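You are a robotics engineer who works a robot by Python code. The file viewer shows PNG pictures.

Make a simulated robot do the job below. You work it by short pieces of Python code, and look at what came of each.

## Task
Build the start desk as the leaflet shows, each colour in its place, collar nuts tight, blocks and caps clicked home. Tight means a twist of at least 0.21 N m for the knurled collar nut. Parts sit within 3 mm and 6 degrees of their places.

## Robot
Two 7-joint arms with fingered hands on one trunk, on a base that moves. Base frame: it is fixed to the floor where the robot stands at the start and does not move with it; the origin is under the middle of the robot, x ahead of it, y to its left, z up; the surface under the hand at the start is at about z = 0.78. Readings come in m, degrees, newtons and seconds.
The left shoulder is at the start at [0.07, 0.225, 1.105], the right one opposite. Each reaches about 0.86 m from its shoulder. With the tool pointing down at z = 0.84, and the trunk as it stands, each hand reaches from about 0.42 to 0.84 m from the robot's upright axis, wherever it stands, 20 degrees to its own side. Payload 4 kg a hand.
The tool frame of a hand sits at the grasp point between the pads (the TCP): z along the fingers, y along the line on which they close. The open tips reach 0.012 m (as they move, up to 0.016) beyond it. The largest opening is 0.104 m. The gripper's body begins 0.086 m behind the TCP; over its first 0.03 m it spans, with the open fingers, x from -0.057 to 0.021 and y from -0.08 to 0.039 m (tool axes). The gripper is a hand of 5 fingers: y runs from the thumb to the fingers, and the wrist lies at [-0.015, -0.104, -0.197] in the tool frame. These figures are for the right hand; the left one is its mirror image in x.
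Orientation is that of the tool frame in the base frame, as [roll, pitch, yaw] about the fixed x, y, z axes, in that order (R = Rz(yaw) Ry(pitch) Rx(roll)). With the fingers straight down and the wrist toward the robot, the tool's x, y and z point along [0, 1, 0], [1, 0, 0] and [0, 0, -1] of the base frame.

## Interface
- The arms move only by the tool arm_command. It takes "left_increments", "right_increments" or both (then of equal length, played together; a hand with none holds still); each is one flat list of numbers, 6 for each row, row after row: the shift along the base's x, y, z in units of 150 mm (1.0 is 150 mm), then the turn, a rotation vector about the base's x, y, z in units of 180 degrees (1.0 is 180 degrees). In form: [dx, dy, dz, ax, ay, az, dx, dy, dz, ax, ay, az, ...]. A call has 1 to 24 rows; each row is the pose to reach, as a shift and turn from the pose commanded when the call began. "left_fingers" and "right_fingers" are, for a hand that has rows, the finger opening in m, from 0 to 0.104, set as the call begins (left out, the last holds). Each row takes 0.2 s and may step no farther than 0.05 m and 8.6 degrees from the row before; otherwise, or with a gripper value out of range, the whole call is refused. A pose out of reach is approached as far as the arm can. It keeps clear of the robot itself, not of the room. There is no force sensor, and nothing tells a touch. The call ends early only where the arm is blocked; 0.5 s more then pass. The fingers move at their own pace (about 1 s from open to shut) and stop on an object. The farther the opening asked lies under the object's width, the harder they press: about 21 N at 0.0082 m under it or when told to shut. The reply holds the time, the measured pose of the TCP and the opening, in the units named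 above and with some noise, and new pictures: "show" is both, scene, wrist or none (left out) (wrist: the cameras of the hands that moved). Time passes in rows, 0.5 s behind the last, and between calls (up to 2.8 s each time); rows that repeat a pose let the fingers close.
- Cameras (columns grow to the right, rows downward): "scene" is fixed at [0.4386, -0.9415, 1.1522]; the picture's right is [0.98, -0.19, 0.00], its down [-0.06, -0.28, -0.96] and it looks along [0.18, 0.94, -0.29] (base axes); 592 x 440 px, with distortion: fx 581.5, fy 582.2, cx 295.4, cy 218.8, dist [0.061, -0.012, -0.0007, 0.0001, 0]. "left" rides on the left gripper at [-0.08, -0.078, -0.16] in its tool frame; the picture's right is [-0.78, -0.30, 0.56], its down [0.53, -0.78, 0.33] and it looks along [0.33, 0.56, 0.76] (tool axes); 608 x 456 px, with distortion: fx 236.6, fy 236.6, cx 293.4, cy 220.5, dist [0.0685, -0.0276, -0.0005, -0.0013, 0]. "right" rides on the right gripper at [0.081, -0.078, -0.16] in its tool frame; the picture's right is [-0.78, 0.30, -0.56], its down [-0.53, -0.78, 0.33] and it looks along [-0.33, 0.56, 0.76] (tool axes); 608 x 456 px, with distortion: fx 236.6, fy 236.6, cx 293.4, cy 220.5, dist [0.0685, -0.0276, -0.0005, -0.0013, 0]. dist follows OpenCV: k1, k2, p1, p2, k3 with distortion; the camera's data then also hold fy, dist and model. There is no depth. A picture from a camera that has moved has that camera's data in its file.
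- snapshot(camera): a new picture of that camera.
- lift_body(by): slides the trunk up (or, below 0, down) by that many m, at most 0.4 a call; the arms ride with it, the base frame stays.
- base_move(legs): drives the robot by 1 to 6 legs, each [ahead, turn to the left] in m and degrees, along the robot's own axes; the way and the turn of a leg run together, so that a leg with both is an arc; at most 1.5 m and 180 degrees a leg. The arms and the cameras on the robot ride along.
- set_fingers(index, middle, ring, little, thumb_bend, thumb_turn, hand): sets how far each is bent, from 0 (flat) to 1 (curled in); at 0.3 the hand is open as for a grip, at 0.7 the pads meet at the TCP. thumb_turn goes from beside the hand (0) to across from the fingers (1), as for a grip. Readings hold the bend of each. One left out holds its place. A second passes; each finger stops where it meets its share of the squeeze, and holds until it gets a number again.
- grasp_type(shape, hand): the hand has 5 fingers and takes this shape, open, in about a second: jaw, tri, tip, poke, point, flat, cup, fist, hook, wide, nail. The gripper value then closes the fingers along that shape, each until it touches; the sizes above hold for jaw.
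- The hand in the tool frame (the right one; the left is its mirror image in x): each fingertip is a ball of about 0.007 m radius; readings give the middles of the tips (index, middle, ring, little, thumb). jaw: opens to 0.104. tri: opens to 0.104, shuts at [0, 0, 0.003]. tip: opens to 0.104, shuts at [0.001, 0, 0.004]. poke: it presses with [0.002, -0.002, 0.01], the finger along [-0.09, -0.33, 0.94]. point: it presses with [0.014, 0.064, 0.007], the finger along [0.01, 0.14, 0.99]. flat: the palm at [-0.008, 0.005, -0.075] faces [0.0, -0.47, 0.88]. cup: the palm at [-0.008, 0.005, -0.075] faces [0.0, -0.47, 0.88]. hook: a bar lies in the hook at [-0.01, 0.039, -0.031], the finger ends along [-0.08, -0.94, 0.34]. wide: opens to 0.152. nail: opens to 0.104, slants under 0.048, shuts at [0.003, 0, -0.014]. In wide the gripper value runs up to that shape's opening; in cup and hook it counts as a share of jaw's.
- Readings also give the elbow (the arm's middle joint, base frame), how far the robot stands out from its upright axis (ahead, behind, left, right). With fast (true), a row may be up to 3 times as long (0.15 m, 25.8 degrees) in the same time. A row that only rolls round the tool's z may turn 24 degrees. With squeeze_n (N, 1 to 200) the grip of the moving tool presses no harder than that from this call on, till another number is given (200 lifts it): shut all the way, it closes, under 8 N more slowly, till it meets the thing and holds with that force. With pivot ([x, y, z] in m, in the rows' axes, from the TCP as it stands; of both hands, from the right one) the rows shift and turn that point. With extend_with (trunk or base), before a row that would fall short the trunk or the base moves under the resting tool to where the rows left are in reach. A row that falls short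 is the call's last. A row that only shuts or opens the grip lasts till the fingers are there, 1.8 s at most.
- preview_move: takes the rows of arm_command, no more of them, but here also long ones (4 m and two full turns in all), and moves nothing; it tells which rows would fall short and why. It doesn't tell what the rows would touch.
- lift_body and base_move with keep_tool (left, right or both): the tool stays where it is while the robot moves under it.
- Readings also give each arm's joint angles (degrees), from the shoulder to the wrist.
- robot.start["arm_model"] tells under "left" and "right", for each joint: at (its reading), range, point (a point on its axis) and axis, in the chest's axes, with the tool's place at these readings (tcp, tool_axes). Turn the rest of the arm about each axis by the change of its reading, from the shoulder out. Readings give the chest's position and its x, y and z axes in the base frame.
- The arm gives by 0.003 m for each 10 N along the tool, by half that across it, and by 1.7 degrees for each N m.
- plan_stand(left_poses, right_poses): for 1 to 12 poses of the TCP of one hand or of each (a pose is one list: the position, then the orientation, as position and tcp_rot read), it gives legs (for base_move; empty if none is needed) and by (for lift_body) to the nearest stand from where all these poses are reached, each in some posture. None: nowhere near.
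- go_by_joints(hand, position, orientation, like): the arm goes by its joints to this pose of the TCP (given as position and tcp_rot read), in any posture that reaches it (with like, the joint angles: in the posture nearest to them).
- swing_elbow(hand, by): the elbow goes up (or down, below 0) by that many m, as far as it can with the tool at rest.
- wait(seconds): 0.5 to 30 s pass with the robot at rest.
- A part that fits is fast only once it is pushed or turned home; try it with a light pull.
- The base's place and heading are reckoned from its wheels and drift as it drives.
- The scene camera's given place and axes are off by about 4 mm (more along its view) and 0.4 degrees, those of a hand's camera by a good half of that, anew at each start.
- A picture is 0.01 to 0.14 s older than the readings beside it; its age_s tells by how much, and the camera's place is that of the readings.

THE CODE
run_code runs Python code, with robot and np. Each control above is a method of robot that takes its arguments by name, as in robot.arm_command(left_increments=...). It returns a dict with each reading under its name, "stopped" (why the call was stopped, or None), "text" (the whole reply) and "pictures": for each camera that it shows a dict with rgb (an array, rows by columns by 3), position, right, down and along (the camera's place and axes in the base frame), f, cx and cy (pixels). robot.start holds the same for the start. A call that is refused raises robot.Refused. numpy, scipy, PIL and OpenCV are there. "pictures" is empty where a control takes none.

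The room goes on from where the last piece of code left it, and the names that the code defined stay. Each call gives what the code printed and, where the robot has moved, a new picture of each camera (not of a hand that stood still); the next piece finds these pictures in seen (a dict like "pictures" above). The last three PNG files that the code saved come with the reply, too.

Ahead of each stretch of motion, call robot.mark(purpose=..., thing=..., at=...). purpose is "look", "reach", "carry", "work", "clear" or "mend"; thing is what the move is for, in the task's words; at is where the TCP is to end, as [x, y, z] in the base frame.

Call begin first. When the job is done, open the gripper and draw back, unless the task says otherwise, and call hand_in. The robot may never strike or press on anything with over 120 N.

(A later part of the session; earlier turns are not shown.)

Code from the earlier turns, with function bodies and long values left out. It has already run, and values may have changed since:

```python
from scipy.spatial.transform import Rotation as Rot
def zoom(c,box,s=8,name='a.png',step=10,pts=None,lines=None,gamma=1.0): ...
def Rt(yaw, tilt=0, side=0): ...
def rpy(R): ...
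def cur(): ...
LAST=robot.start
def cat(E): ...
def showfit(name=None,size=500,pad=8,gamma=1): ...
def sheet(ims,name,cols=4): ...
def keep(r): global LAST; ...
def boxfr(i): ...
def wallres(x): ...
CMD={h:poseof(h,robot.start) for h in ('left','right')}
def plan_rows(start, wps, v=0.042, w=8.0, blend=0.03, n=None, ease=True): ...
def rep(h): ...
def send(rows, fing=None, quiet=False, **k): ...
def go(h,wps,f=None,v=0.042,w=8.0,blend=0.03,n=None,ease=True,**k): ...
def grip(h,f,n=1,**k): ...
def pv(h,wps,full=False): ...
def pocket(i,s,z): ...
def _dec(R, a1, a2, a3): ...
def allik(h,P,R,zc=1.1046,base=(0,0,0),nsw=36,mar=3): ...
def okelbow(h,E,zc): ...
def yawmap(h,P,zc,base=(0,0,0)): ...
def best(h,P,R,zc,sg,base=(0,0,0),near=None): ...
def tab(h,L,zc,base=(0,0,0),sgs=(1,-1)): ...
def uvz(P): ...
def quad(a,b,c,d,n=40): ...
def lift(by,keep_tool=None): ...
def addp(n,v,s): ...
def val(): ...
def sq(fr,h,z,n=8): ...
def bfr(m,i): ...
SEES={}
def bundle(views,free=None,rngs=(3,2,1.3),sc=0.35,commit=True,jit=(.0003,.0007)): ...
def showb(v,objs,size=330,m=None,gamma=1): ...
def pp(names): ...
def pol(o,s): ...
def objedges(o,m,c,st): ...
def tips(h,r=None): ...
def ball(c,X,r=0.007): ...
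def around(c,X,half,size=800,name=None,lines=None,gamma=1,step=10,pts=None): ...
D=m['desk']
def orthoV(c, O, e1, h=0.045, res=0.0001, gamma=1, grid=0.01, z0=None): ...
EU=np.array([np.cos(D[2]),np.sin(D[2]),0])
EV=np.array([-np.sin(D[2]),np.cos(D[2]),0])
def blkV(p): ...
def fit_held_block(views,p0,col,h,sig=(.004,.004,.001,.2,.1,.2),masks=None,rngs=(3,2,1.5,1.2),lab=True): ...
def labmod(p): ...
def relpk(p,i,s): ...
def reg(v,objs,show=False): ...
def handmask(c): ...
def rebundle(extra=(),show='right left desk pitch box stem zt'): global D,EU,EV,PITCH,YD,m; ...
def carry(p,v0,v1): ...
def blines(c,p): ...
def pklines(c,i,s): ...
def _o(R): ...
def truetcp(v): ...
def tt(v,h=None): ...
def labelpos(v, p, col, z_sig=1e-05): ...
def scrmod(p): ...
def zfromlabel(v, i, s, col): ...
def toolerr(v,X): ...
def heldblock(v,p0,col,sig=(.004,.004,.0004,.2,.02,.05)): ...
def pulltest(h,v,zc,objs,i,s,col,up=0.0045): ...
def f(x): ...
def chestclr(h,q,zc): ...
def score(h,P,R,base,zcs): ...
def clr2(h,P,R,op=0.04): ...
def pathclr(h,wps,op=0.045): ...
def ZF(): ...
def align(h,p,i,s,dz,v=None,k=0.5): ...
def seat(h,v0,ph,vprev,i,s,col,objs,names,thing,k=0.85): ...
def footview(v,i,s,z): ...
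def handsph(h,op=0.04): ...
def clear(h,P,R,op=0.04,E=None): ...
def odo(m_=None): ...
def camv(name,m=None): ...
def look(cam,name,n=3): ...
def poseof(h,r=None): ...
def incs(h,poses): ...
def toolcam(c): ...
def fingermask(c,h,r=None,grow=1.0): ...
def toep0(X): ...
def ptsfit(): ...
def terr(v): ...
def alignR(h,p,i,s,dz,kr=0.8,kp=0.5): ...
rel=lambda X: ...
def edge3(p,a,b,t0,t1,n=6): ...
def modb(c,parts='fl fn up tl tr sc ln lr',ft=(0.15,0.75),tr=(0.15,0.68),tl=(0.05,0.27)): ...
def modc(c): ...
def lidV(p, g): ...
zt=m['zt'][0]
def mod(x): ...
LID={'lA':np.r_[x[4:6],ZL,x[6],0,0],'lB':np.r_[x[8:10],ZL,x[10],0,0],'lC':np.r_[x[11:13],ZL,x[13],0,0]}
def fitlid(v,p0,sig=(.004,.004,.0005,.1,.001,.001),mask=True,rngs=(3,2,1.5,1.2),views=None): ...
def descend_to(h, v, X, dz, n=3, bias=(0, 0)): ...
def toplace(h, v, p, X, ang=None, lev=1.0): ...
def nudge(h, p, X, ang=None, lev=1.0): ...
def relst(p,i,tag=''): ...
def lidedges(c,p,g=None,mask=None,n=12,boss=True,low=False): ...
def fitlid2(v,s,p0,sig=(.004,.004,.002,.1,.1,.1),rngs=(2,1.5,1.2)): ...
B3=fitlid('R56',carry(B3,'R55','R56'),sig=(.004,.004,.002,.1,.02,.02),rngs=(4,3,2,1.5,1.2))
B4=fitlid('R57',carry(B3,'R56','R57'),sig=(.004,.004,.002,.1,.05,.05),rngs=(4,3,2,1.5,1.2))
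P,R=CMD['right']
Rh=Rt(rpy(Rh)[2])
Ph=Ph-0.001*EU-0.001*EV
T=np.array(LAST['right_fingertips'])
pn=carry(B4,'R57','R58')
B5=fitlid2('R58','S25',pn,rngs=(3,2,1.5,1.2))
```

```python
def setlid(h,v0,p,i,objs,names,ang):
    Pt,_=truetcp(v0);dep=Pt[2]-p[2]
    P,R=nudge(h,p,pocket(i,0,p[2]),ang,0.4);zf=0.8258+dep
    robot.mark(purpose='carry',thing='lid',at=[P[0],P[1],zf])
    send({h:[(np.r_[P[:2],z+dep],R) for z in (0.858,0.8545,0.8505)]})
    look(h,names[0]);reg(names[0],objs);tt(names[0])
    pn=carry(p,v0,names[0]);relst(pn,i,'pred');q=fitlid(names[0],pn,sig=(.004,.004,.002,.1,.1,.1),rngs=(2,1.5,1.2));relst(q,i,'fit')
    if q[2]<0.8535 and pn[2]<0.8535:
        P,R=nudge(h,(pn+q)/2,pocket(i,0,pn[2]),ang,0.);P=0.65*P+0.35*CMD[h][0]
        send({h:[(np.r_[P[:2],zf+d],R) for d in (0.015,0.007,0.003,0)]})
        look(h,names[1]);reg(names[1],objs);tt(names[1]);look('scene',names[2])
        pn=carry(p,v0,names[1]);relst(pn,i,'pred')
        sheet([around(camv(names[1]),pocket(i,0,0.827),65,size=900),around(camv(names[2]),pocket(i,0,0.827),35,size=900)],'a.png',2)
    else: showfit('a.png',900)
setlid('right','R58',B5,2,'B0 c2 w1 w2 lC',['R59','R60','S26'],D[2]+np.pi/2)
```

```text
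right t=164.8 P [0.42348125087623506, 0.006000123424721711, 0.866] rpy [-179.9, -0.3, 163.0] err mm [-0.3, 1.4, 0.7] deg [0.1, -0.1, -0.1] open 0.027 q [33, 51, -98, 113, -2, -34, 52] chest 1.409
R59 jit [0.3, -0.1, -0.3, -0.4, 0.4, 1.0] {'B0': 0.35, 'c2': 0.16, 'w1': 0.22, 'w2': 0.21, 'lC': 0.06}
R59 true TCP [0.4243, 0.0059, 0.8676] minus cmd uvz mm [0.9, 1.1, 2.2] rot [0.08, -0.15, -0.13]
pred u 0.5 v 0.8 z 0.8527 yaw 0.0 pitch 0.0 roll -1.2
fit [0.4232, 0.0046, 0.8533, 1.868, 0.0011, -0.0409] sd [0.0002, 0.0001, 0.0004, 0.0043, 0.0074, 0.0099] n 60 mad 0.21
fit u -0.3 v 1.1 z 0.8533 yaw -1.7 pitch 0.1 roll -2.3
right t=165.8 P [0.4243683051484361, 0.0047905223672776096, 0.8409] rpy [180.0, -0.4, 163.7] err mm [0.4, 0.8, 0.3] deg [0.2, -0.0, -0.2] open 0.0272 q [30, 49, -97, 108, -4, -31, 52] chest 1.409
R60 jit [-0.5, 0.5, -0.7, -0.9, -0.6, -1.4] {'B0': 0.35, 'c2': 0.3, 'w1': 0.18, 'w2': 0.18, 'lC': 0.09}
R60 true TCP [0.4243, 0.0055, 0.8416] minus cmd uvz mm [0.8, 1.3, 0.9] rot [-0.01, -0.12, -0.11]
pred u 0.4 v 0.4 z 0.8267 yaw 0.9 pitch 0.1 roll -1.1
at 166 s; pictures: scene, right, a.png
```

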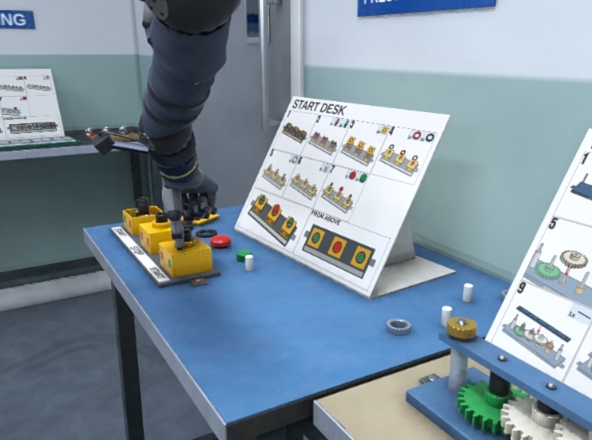

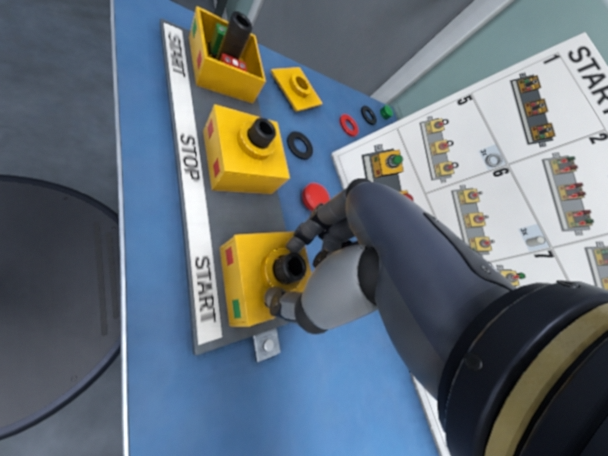

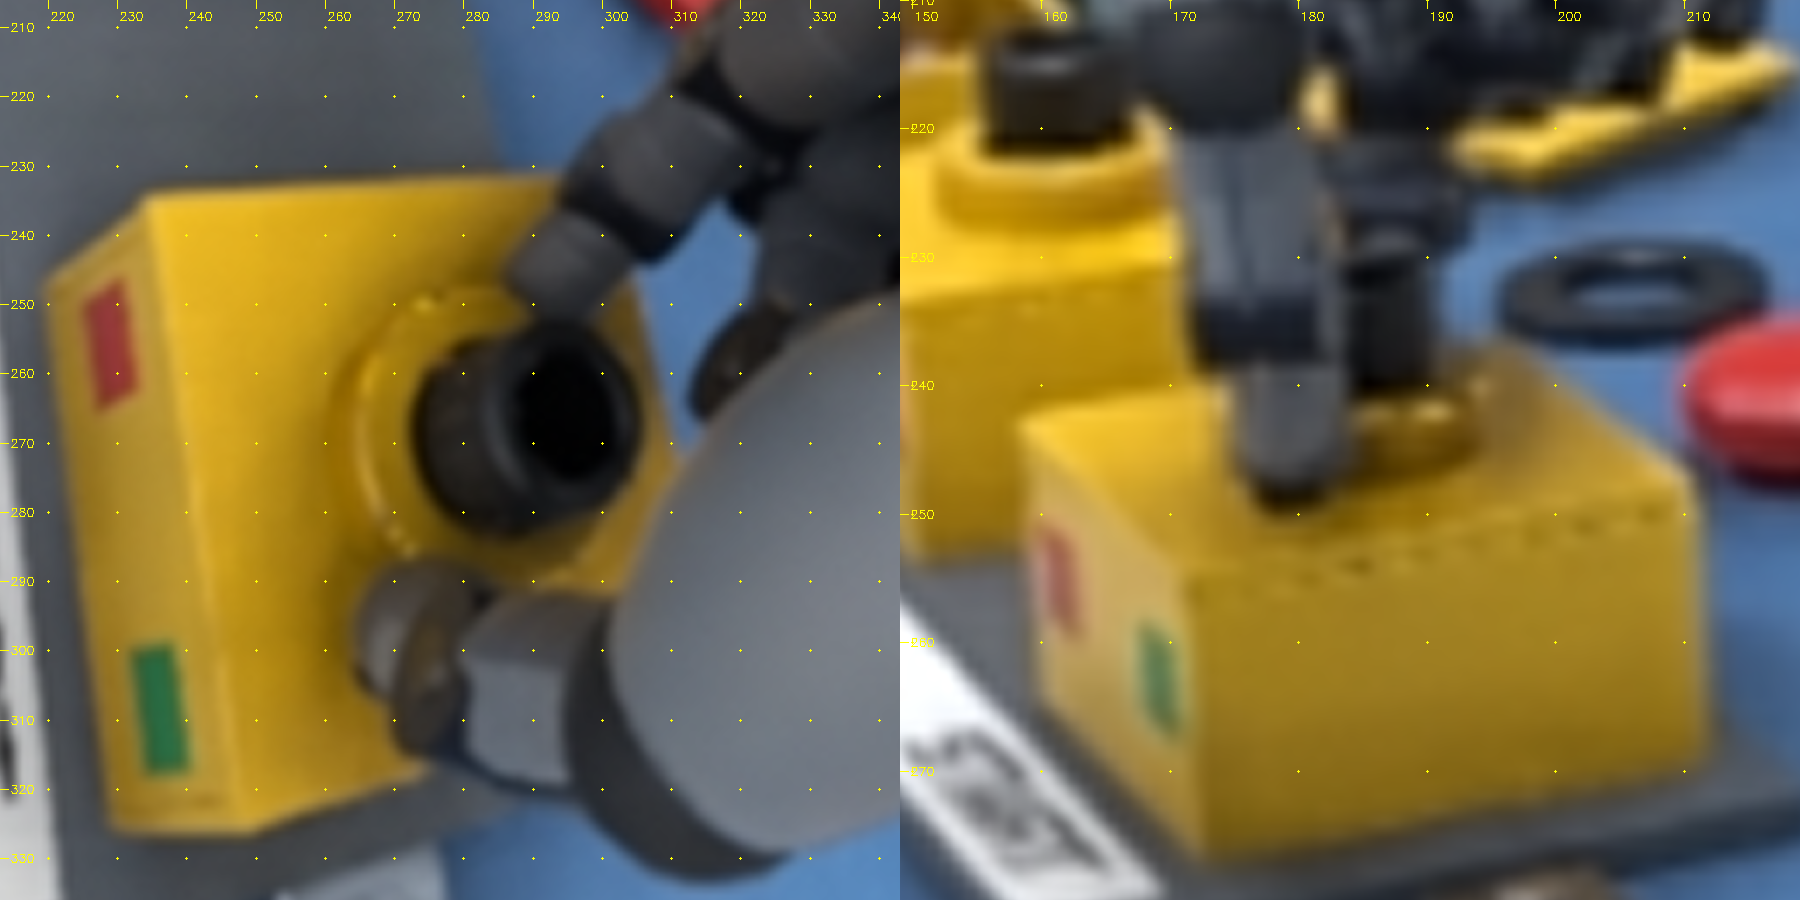

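```python
P,R=CMD['right'];m=val()
w=[(P+[0,0,0.045],R),(np.array([0.52,-0.12,0.895]),Rt(130)),(np.r_[m['n1']+[-0.01,0.0],0.865],Rt(100))]
pathclr('right',w,0.052);r=pv('right',w+[(np.r_[m['n1'],0.79],Rt(100))]);print(clear('right',*w[-1],0.104))
C=LID['lC'].copy();C[2]=0.7885
wl=[(np.r_[C[:2]+[-0.005,0.02],0.90],Rt(92)),(np.r_[C[:2],0.824],Rt(92))]
pathclr('left',wl,0.05);r2=pv('left',wl);pv('left',[(np.r_[m['w3'],0.785],Rt(90))]);pv('left',[(np.r_[m['w2'],0.785],Rt(90))]);pv('left',[(pocket(2,0,0.84),Rt(60))]);pv('left',[(np.r_[m['n3'],0.785],Rt(80))])
if 'short' not in r['text'] and 'short' not in r2['text']:
    robot.mark(purpose='clear',thing='lid',at=w[-1][0].tolist())
    rows=[(P+[0,0,0.001],R),(P+[0,0,0.012],R)];rows+=plan_rows(rows[-1],w,ease=True)
    send({'right':rows},{'right':0.048},squeeze_n=8)
    robot.mark(purpose='reach',thing='lid',at=[C[0],C[1],0.801])
    go('left',wl,f=0.048,squeeze_n=8)
    look('left','L40');reg('L40','B0 lC w1 w2 c2 w3');tt('L40');lidedges.low=False
    C2=fitlid('L40',C,sig=(.005,.005,.001,.1,.005,.005),rngs=(4,3,2,1.5,1.2));showfit('a.png',900);toolerr('L40',C2[:3]);print(LAST['left_fingertips'])
```

```text
min clearance {'leaf': (0.076, 0), 'belt': (0.111, 0), 'wall': (0.23, 2)}
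right 7 every row is in reach
{'leaf': (0.096, 2), 'belt': (0.093, 0), 'wall': (0.205, 2)}
min clearance {'leaf': (0.089, 2), 'belt': (0.687, 4), 'wall': (0.28, 2)}
left 5 every row is in reach
left 6 every row is in reach
left 6 every row is in reach
left 7 every row is in reach
left 6 left hand would fall short: row 5, 6 (row 5: the arm is stretched; short by 0.013 m and 0.0 degrees; the last pose is in reach with the trunk moved by -0.2 m; with extend_with the robot looks for a place from which the rows are in reach)
right t=169.0 P [0.693807360056554, -0.2629200035561912, 0.8651] rpy [-180.0, 0.1, 100.7] err mm [1.6, 3.2, 0.1] deg [-0.1, -0.0, 0.1] open 0.0474 q [30, 69, -79, 85, 8, -24, 88] chest 1.410
left t=172.0 P [0.45368486940539504, 0.3039927935153549, 0.8247] rpy [-179.8, 0.1, 92.5] err mm [1.7, 1.5, 0.7] deg [-0.1, 0.2, -0.1] open 0.0475 q [39, 41, -95, 92, 0, -38, 78] chest 1.409
L40 jit [0.0, -0.0, -0.1, -0.8, 0.3, -2.4] {'B0': 0.16, 'lC': 0.05, 'w1': 0.14, 'w2': 0.12, 'c2': 0.28, 'w3': 0.14}
L40 true TCP [0.4525, 0.3024, 0.8231] minus cmd uvz mm [0.5, -0.3, -0.9] rot [-0.16, 0.21, -0.18]
fit [0.4515, 0.3022, 0.7891, -0.762, 0.0028, 0.0031] sd [0.0001, 0.0001, 0.0004, 0.0032, 0.0041, 0.0034] n 76 mad 0.12
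target in tool mm [-0.1 -0.9 34. ]
[[-0.0009, 0.0308, 0.0045], [0.0089, -0.004, -0.0468], [0.0259, -0.0069, -0.0556], [0.0356, -0.0082, -0.0629], [-0.0001, -0.0325, 0.0036]]
at 172 s; pictures: scene, right, left, a.png
```

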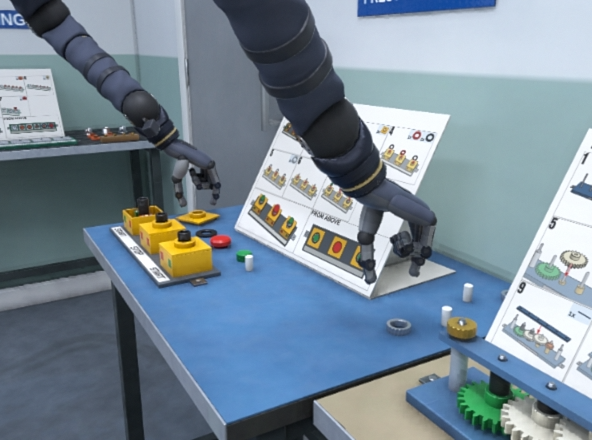

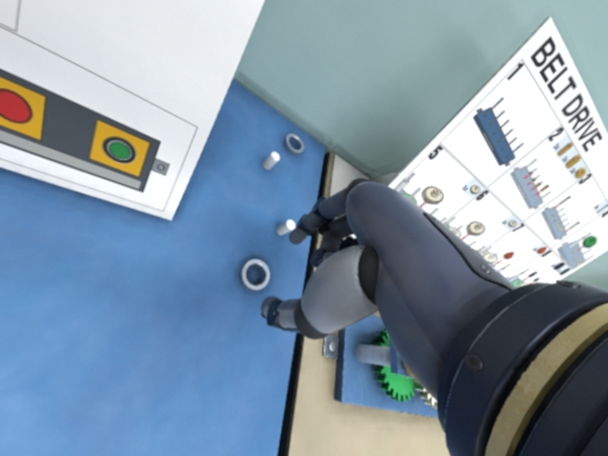

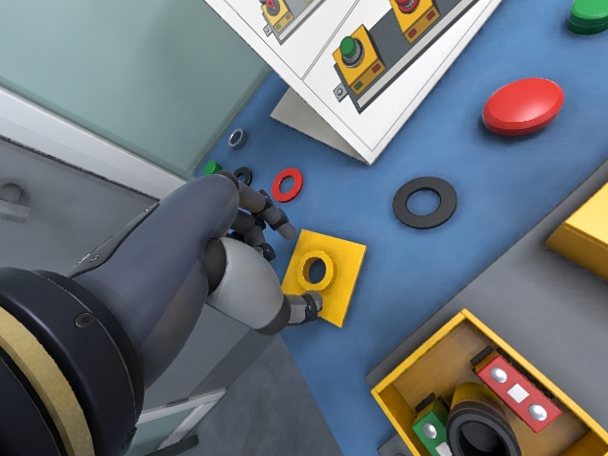

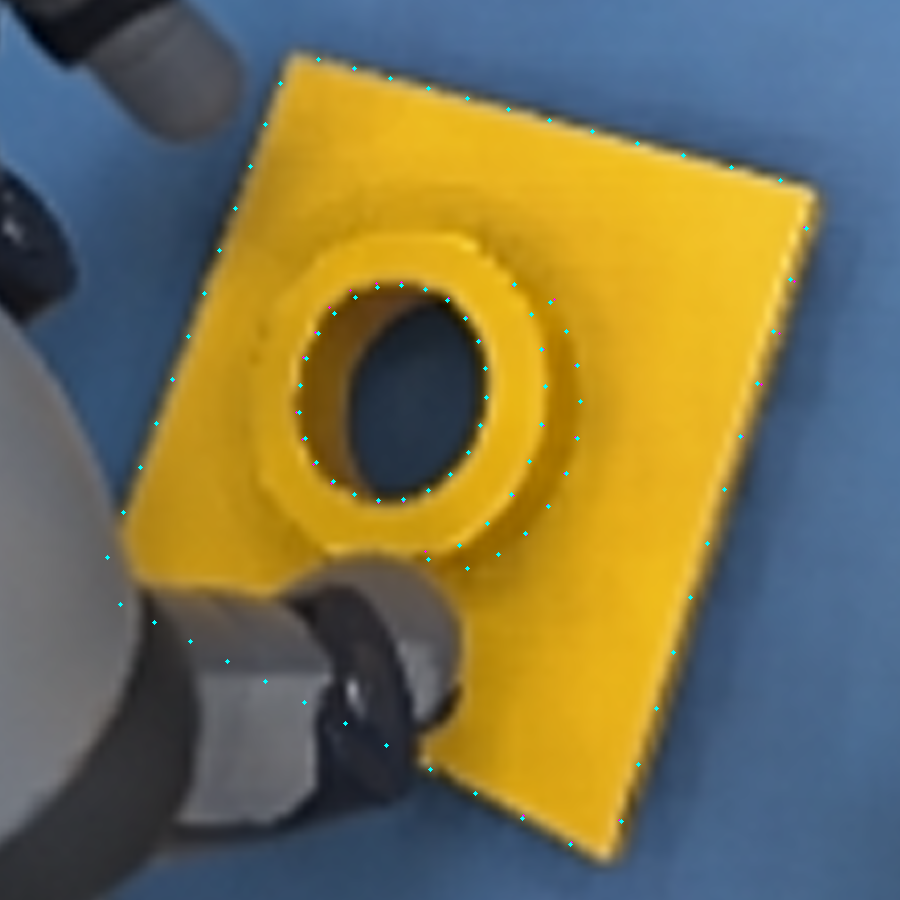

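```python
P,R=CMD['left'];Pt,Rtr=truetcp('L40')
P1=P+Rtr@[0.0001,-0.0003,0.0222]
robot.mark(purpose='reach',thing='lid',at=P1.tolist())
send({'left':[(P1+[0,0,d],R) for d in (0.012,0.003,0)]})
OL='w1 w2 c2 B0'
look('left','L41');reg('L41',OL);tt('L41')
C3=fitlid('L41',C2,sig=(.004,.004,.001,.1,.01,.01),rngs=(3,2,1.5,1.2));e,_=toolerr('L41',C3[:3])
def tipd(h):
    T=np.array(LAST[h+'_fingertips']);print('tips',T[0],T[4],'apart %.4f'%(T[0,1]-T[4,1]));return T[0,1]-T[4,1]
if abs(e[0])<0.0018 and e[2]<0.0138:
    grip('left',0.0,squeeze_n=3.5);d=tipd('left')
    if 0.0458<d<0.0485:
        robot.mark(purpose='carry',thing='lid',at=pocket(0,0,0.875).tolist())
        send({'left':[(P1+[0,0,d],R) for d in (0.004,0.008,0.015)]});tipd('left')
    look('left','L42');reg('L42',OL);tt('L42');lidedges.low=True
    C4=fitlid('L42',carry(C3,'L41','L42'),sig=(.004,.004,.002,.1,.05,.05),rngs=(4,3,2,1.5,1.2));e,_=toolerr('L42',C4[:3])
showfit('a.png',900);
```

```text
left t=173.1 P [0.4536805714809402, 0.30359281660621473, 0.8029] rpy [-179.8, 0.1, 92.4] err mm [2.1, 1.1, 1.1] deg [-0.1, 0.2, -0.2] open 0.0475 q [36, 39, -94, 87, -3, -36, 79] chest 1.409
L41 jit [0.8, -1.1, -0.3, 1.7, 0.8, -2.1] {'w1': 0.17, 'w2': 0.23, 'c2': 0.28, 'B0': 0.31}
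L41 true TCP [0.4516, 0.3024, 0.8034] minus cmd uvz mm [0.0, -0.2, 1.6] rot [-0.21, 0.18, -0.18]
fit [0.451, 0.302, 0.79, -0.7619, 0.0155, 0.0033] sd [0.0002, 0.0002, 0.0004, 0.0033, 0.0059, 0.0052] n 71 mad 0.13
target in tool mm [-0.3 -0.6 13.4]
left t=174.6 P [0.4535838006969963, 0.3038938737691836, 0.8031] rpy [-179.8, 0.1, 92.5] err mm [2.0, 1.4, 1.3] deg [-0.1, 0.2, -0.1] open 0.0322 q [36, 39, -94, 87, -3, -36, 79] chest 1.409
tips [-0.0011  0.0224  0.0038] [-0.0002 -0.0238  0.0037] apart 0.0462
left t=175.7 P [0.45348165750748376, 0.3036949597957272, 0.8181] rpy [-179.8, 0.1, 92.5] err mm [1.9, 1.2, 1.3] deg [-0.1, 0.2, -0.1] open 0.0322 q [38, 41, -94, 90, -1, -38, 77] chest 1.409
tips [0.0001 0.0217 0.0039] [-0.0002 -0.0238  0.0037] apart 0.0455
L42 jit [0.0, -0.2, 1.1, -0.3, 0.5, 0.1] {'w1': 0.16, 'w2': 0.15, 'c2': 0.25, 'B0': 0.17}
L42 true TCP [0.4525, 0.3025, 0.8173] minus cmd uvz mm [0.8, -0.3, 0.5] rot [-0.12, 0.19, -0.17]
fit [0.4542, 0.3023, 0.8035, -0.7471, 0.0222, 0.0547] sd [0.0002, 0.0001, 0.0004, 0.0035, 0.0069, 0.0095] n 63 mad 0.16
target in tool mm [-0.2  1.8 13.9]
at 176 s; pictures: scene, left, a.png
```

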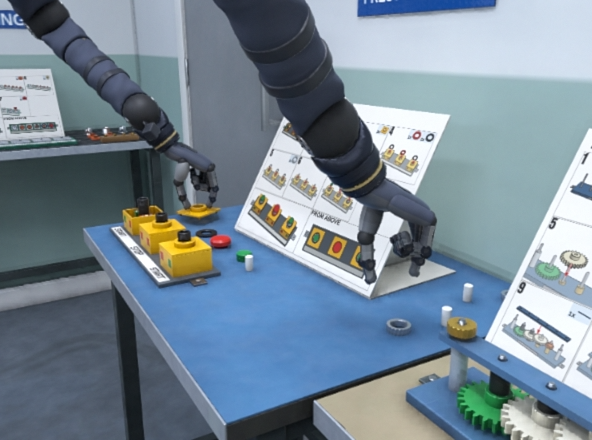

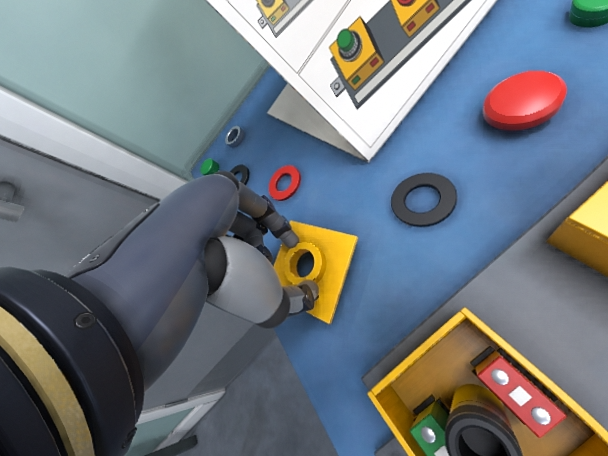

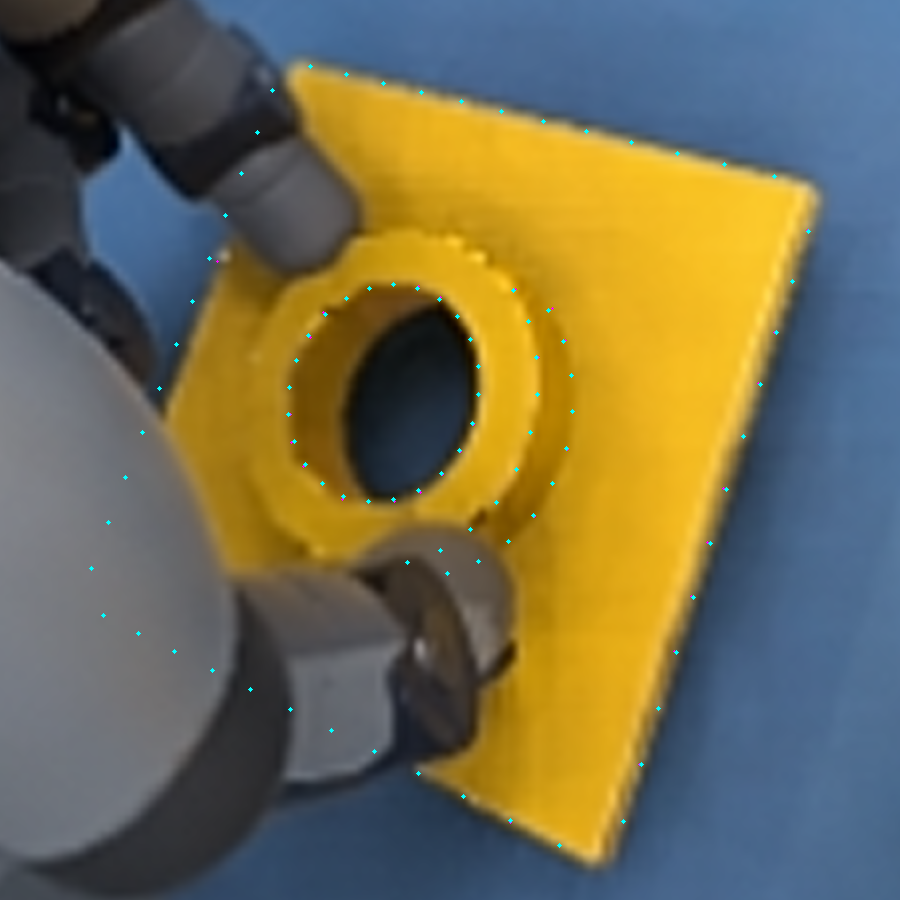

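```python
look('scene','S27',8)
ims=[]
for low in (False,True):
    lidedges.low=low
    for v in ('L41','L42'):
        q=fitlid(v,C3 if v=='L41' else C4,sig=(.004,.004,.003,.1,.1,.1),rngs=(2,1.5,1.2));e,Rtr=toolerr(v,q[:3]);Rb=Rot.from_euler('ZYX',q[3:]).as_matrix();print('normal in tool',(Rtr.T@Rb[:,2]).round(3))
for v in ('L41','L42'): ims.append(zoom(camv(v),(265,210,375,320),900/110,None)[:900,:900])
ims.append(around(camv('S27'),C4[:3],25,size=900))
ims.append(np.ascontiguousarray(zoom(camv('R57'),(225,215,335,325),900/110,None)[:900,:900][:,::-1]))
sheet(ims,'a.png',2)
```

```text
fit [0.4503, 0.3015, 0.7914, -0.762, 0.0345, -0.0025] sd [0.0003, 0.0002, 0.0005, 0.0035, 0.0073, 0.0066] n 69 mad 0.17
target in tool mm [-0.8 -1.3 12. ]
normal in tool [-0.026  0.023 -0.999]
fit [0.4525, 0.3009, 0.8063, -0.7559, 0.0495, 0.0217] sd [0.0003, 0.0002, 0.0005, 0.0034, 0.0067, 0.0094] n 62 mad 0.13
target in tool mm [-1.5  0.  11. ]
normal in tool [-0.052  0.016 -0.998]
fit [0.4519, 0.3026, 0.7884, -0.7584, 0.0054, 0.01] sd [0.0002, 0.0002, 0.0004, 0.0034, 0.0072, 0.0061] n 72 mad 0.26
target in tool mm [ 0.3  0.3 15. ]
normal in tool [-0.015 -0.007 -1.   ]
fit [0.4543, 0.3023, 0.8035, -0.7469, 0.0223, 0.0575] sd [0.0002, 0.0001, 0.0004, 0.0035, 0.0069, 0.0096] n 63 mad 0.15
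target in tool mm [-0.2  1.8 13.9]
normal in tool [-0.059 -0.028 -0.998]
at 176 s; pictures: a.png
```

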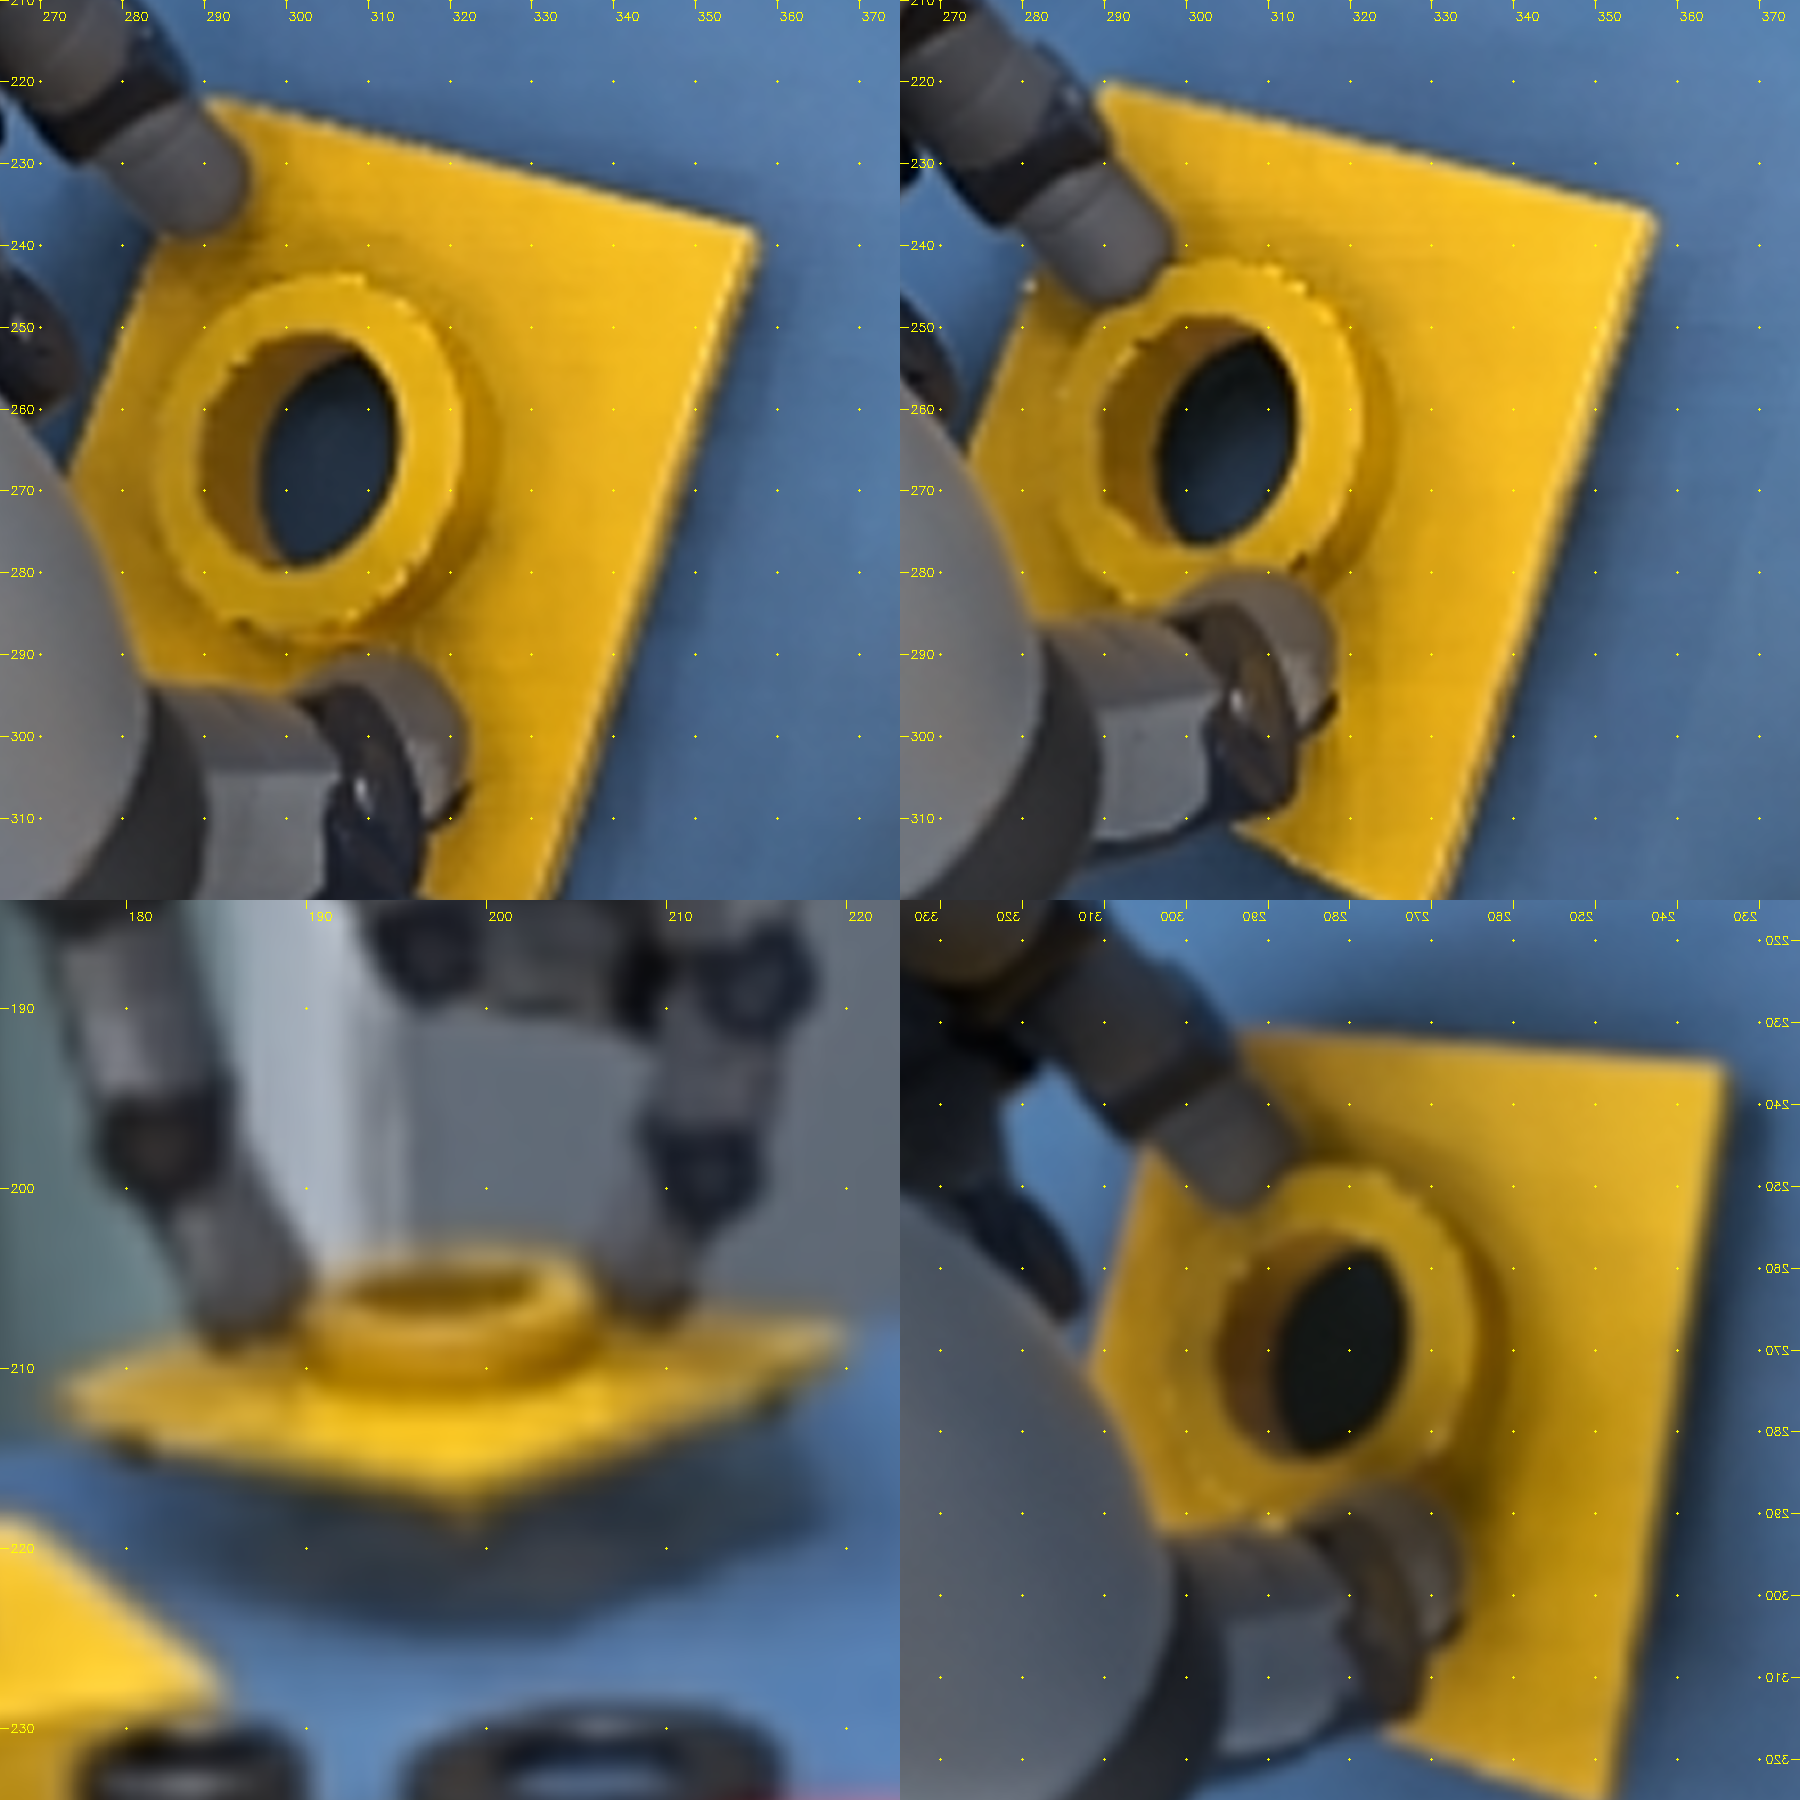

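```python
P,R=CMD['left'];C4[4:]=[0.035,0.04];C4[:3]=[0.4535,0.3017,0.8045];lidedges.low=True;ANG0=D[2]-np.pi/2
Ph,Rh=toplace('left','L42',C4,pocket(0,0,0.862),ANG0,0.7)
print(Ph,rpy(Rh))
robot.mark(purpose='carry',thing='lid',at=Ph.tolist())
go('left',[(P+[-0.008,-0.005,0.045],R),(np.r_[Ph[:2]*0.55+P[:2]*0.45,0.888],Rh),(Ph+[0.005,0.003,0.008],Rh),(Ph,Rh)],v=0.03,w=7)
tipd('left')
look('left','L43');OL='w1 w2 c2 c1 p1';reg('L43',OL);tt('L43');look('scene','S28')
pn=carry(C4,'L42','L43');relst(pn,0,'pred')
C5=fitlid2('L43','S28',pn,rngs=(3,2,1.5,1.2));relst(C5,0,'fit');showfit('a.png',900);toolerr('L43',C5[:3]);
```

```text
[0.34318564 0.24183811 0.87480853] [-179.67877327    2.24060581   63.4127403 ]
left t=177.9 P [0.3464269937912487, 0.24334175792040144, 0.8755] rpy [-179.6, 2.2, 64.0] err mm [3.2, 1.5, 0.7] deg [0.1, 0.1, -0.0] open 0.0322 q [43, 53, -106, 113, 0, -30, 60] chest 1.409
tips [0.0001 0.0217 0.0039] [-0.0004 -0.0232  0.003 ] apart 0.0449
L43 jit [-0.4, 0.1, -0.2, 0.1, -1.0, 0.3] {'w1': 0.14, 'w2': None, 'c2': 0.21, 'c1': 0.12, 'p1': 0.15}
L43 true TCP [0.3458, 0.2437, 0.8762] minus cmd uvz mm [3.0, 0.9, 1.4] rot [-0.06, 0.02, -0.05]
pred u 3.0 v 0.9 z 0.8634 yaw -0.0 pitch 0.6 roll 0.7
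fit [0.3467, 0.2422, 0.862, -1.2464, -0.0077, -0.0003] sd [0.0001, 0.0001, 0.0002, 0.0031, 0.0053, 0.0043] n 99 mad 0.11
fit u 3.7 v 0.8 z 0.8620 yaw -0.2 pitch -0.4 roll -0.0
target in tool mm [-0.4  1.6 14.2]
at 178 s; pictures: scene, left, a.png
```

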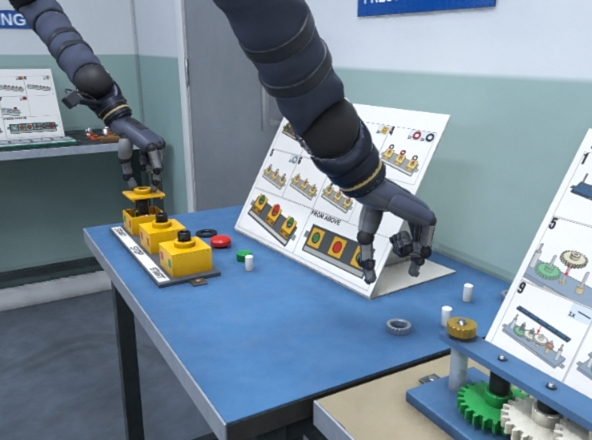

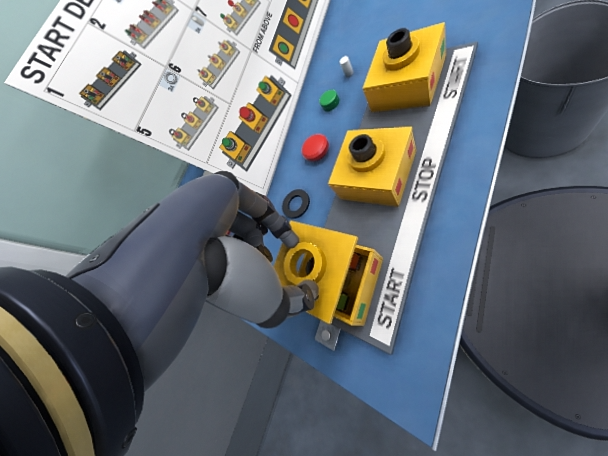

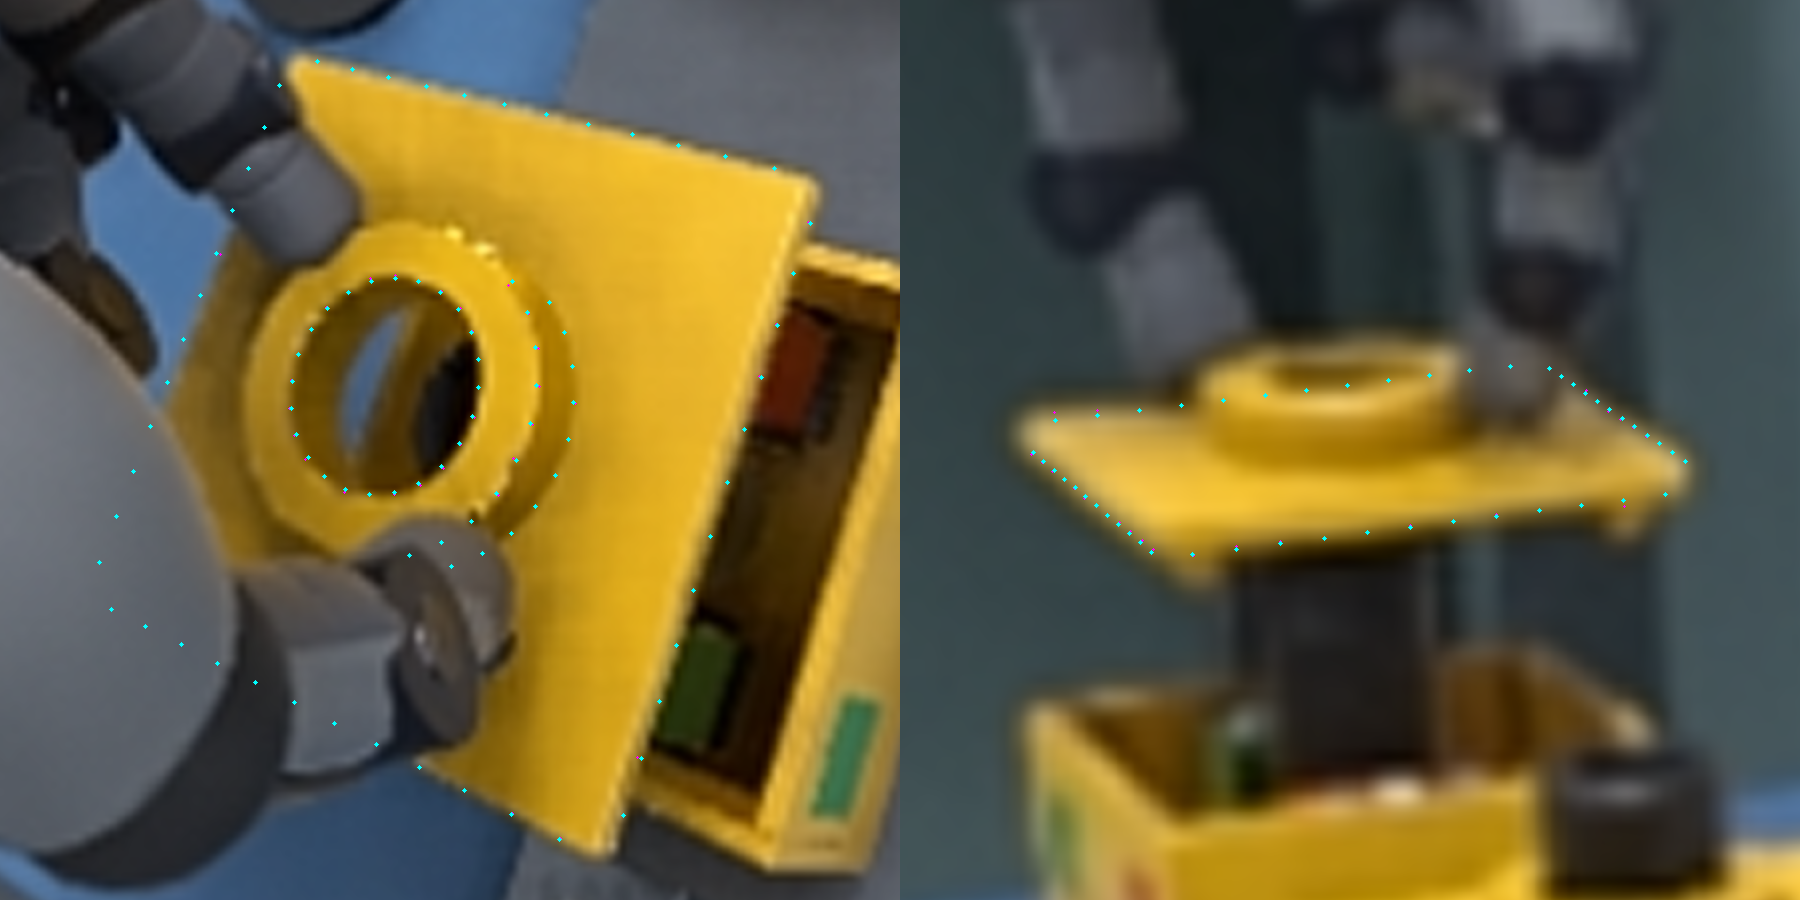

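```python
p=C5.copy();p[:3]-=0.0005*EU
setlid('left','L43',p,0,'w1 c2 c1 p1',['L44','L45','S29'],ANG0);tipd('left')
```

```text
left t=178.9 P [0.3432067633769663, 0.241476250997624, 0.8651] rpy [-179.7, 2.3, 64.0] err mm [2.8, 1.4, 0.5] deg [-0.2, -0.0, -0.2] open 0.0305 q [41, 52, -105, 111, -2, -30, 60] chest 1.409
L44 jit [-0.2, 0.5, -0.2, -1.1, -0.4, -0.4] {'w1': 0.15, 'c2': 0.2, 'c1': 0.12, 'p1': 0.17}
L44 true TCP [0.342, 0.2409, 0.8649] minus cmd uvz mm [1.8, 0.3, 0.2] rot [-0.15, 0.03, -0.19]
pred u -1.3 v -0.7 z 0.8507 yaw -0.1 pitch -0.4 roll -0.0
fit [0.3428, 0.2398, 0.846, -1.2921, -0.119, 0.0703] sd [0.0004, 0.0001, 0.0006, 0.0041, 0.0123, 0.0136] n 44 mad 0.15
fit u -0.8 v -0.2 z 0.8460 yaw -2.8 pitch -6.8 roll 4.0
left t=181.9 P [0.3445045393694447, 0.24126229428857562, 0.846] rpy [180.0, 2.0, 65.5] err mm [3.5, 0.8, 6.1] deg [-0.1, -0.4, -0.1] open 0.0235 q [37, 51, -103, 107, -6, -28, 63] chest 1.409
L45 jit [-0.1, -0.1, 0.2, -0.6, -0.2, -0.1] {'w1': 0.13, 'c2': 0.23, 'c1': 0.21, 'p1': 0.24}
L45 true TCP [0.3422, 0.2422, 0.8462] minus cmd uvz mm [1.8, 1.2, 6.2] rot [-0.21, -0.42, -0.18]
pred u -0.5 v 0.5 z 0.8320 yaw 1.3 pitch -0.6 roll 0.4
tips [0.0006 0.0169 0.0031] [ 0.0005 -0.0174  0.0017] apart 0.0343
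at 182 s; pictures: scene, left, a.png
```

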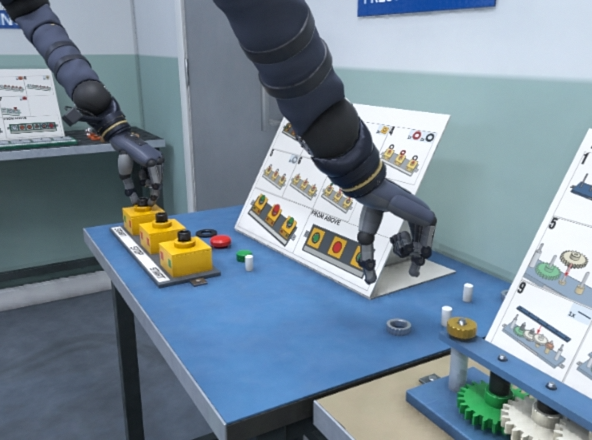

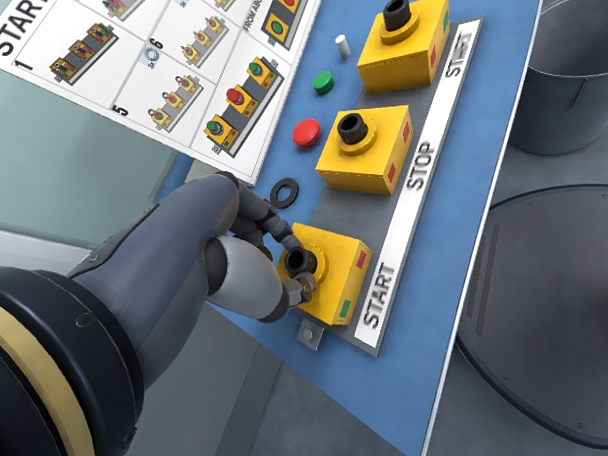

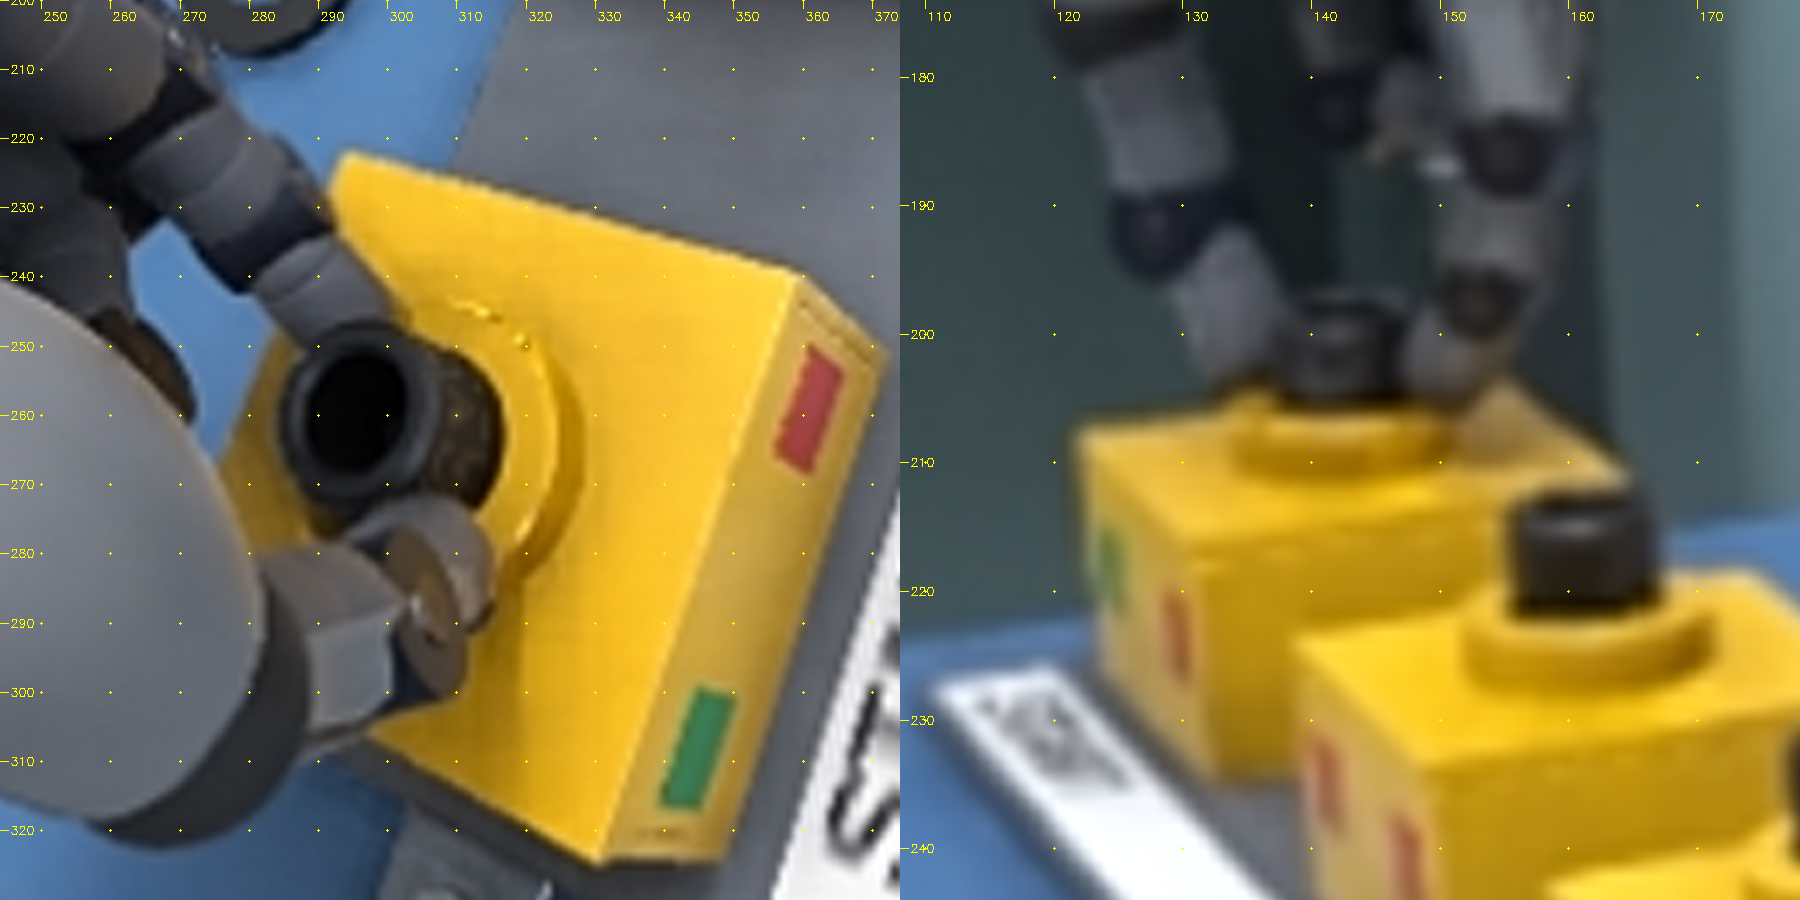

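```python
P,R=CMD['left'];m=val();W1=np.r_[m['w1'],zt+0.003]
robot.mark(purpose='clear',thing='lid',at=[W1[0],W1[1],0.865])
rows=[(P+[0,0,0.006],R),(P+[0,0,0.016],R)];rows+=plan_rows(rows[-1],[(P+[0.003,0,0.045],R),(np.r_[W1[:2]+[-0.02,0.007],0.88],Rt(88)),(np.r_[W1[:2],0.862],Rt(90))],ease=True)
send({'left':rows},{'left':0.05},squeeze_n=5)
robot.mark(purpose='reach',thing='black ring',at=[W1[0],W1[1],0.785])
keep(robot.grasp_type(shape='nail',hand='left'));print(LAST['left_fingertips'],LAST['left_opening'])
go('left',[(np.r_[W1[:2],0.815],Rt(90))],f=0.052,v=0.016)
print(LAST['left_fingertips'],LAST['left_opening'])
look('left','L46');reg('L46','w1 w2 c2 c1 p1');tt('L46');look('scene','S30',8)
sheet([around(camv('L46'),W1,70,size=900),around(camv('S30'),W1+[0,0,0.03],35,size=900)],'a.png',2)
```

```text
left t=184.1 P [0.46908579720921945, 0.20162140384626143, 0.8621] rpy [-179.9, -0.2, 90.7] err mm [3.6, 1.2, 0.1] deg [0.2, 0.1, 0.1] open 0.0493 q [38, 31, -94, 99, 1, -55, 75] chest 1.411
[[-0.0005, 0.0584, 0.0019], [0.0083, -0.0044, -0.0473], [0.0251, -0.0078, -0.0553], [0.0367, -0.0072, -0.0619], [-0.0004, -0.0587, 0.0026]] 0.0932
left t=186.4 P [0.46778372329228624, 0.20143538364616956, 0.8154] rpy [-179.9, -0.2, 90.6] err mm [2.3, 1.0, 0.4] deg [0.2, 0.1, -0.0] open 0.0545 q [35, 28, -94, 89, -3, -48, 78] chest 1.410
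[[0.0006, 0.0313, -0.0099], [0.0086, -0.0045, -0.0482], [0.0252, -0.0076, -0.0559], [0.0367, -0.0072, -0.0619], [-0.0005, -0.0337, -0.009]] 0.0545
L46 jit [0.0, 0.1, 1.1, -1.4, -1.3, -0.4] {'w1': 0.16, 'w2': None, 'c2': 0.14, 'c1': 0.32, 'p1': 0.3}
L46 true TCP [0.4657, 0.2015, 0.8151] minus cmd uvz mm [0.5, 0.9, 0.1] rot [0.28, 0.17, -0.04]
at 186 s; pictures: scene, left, a.png
```

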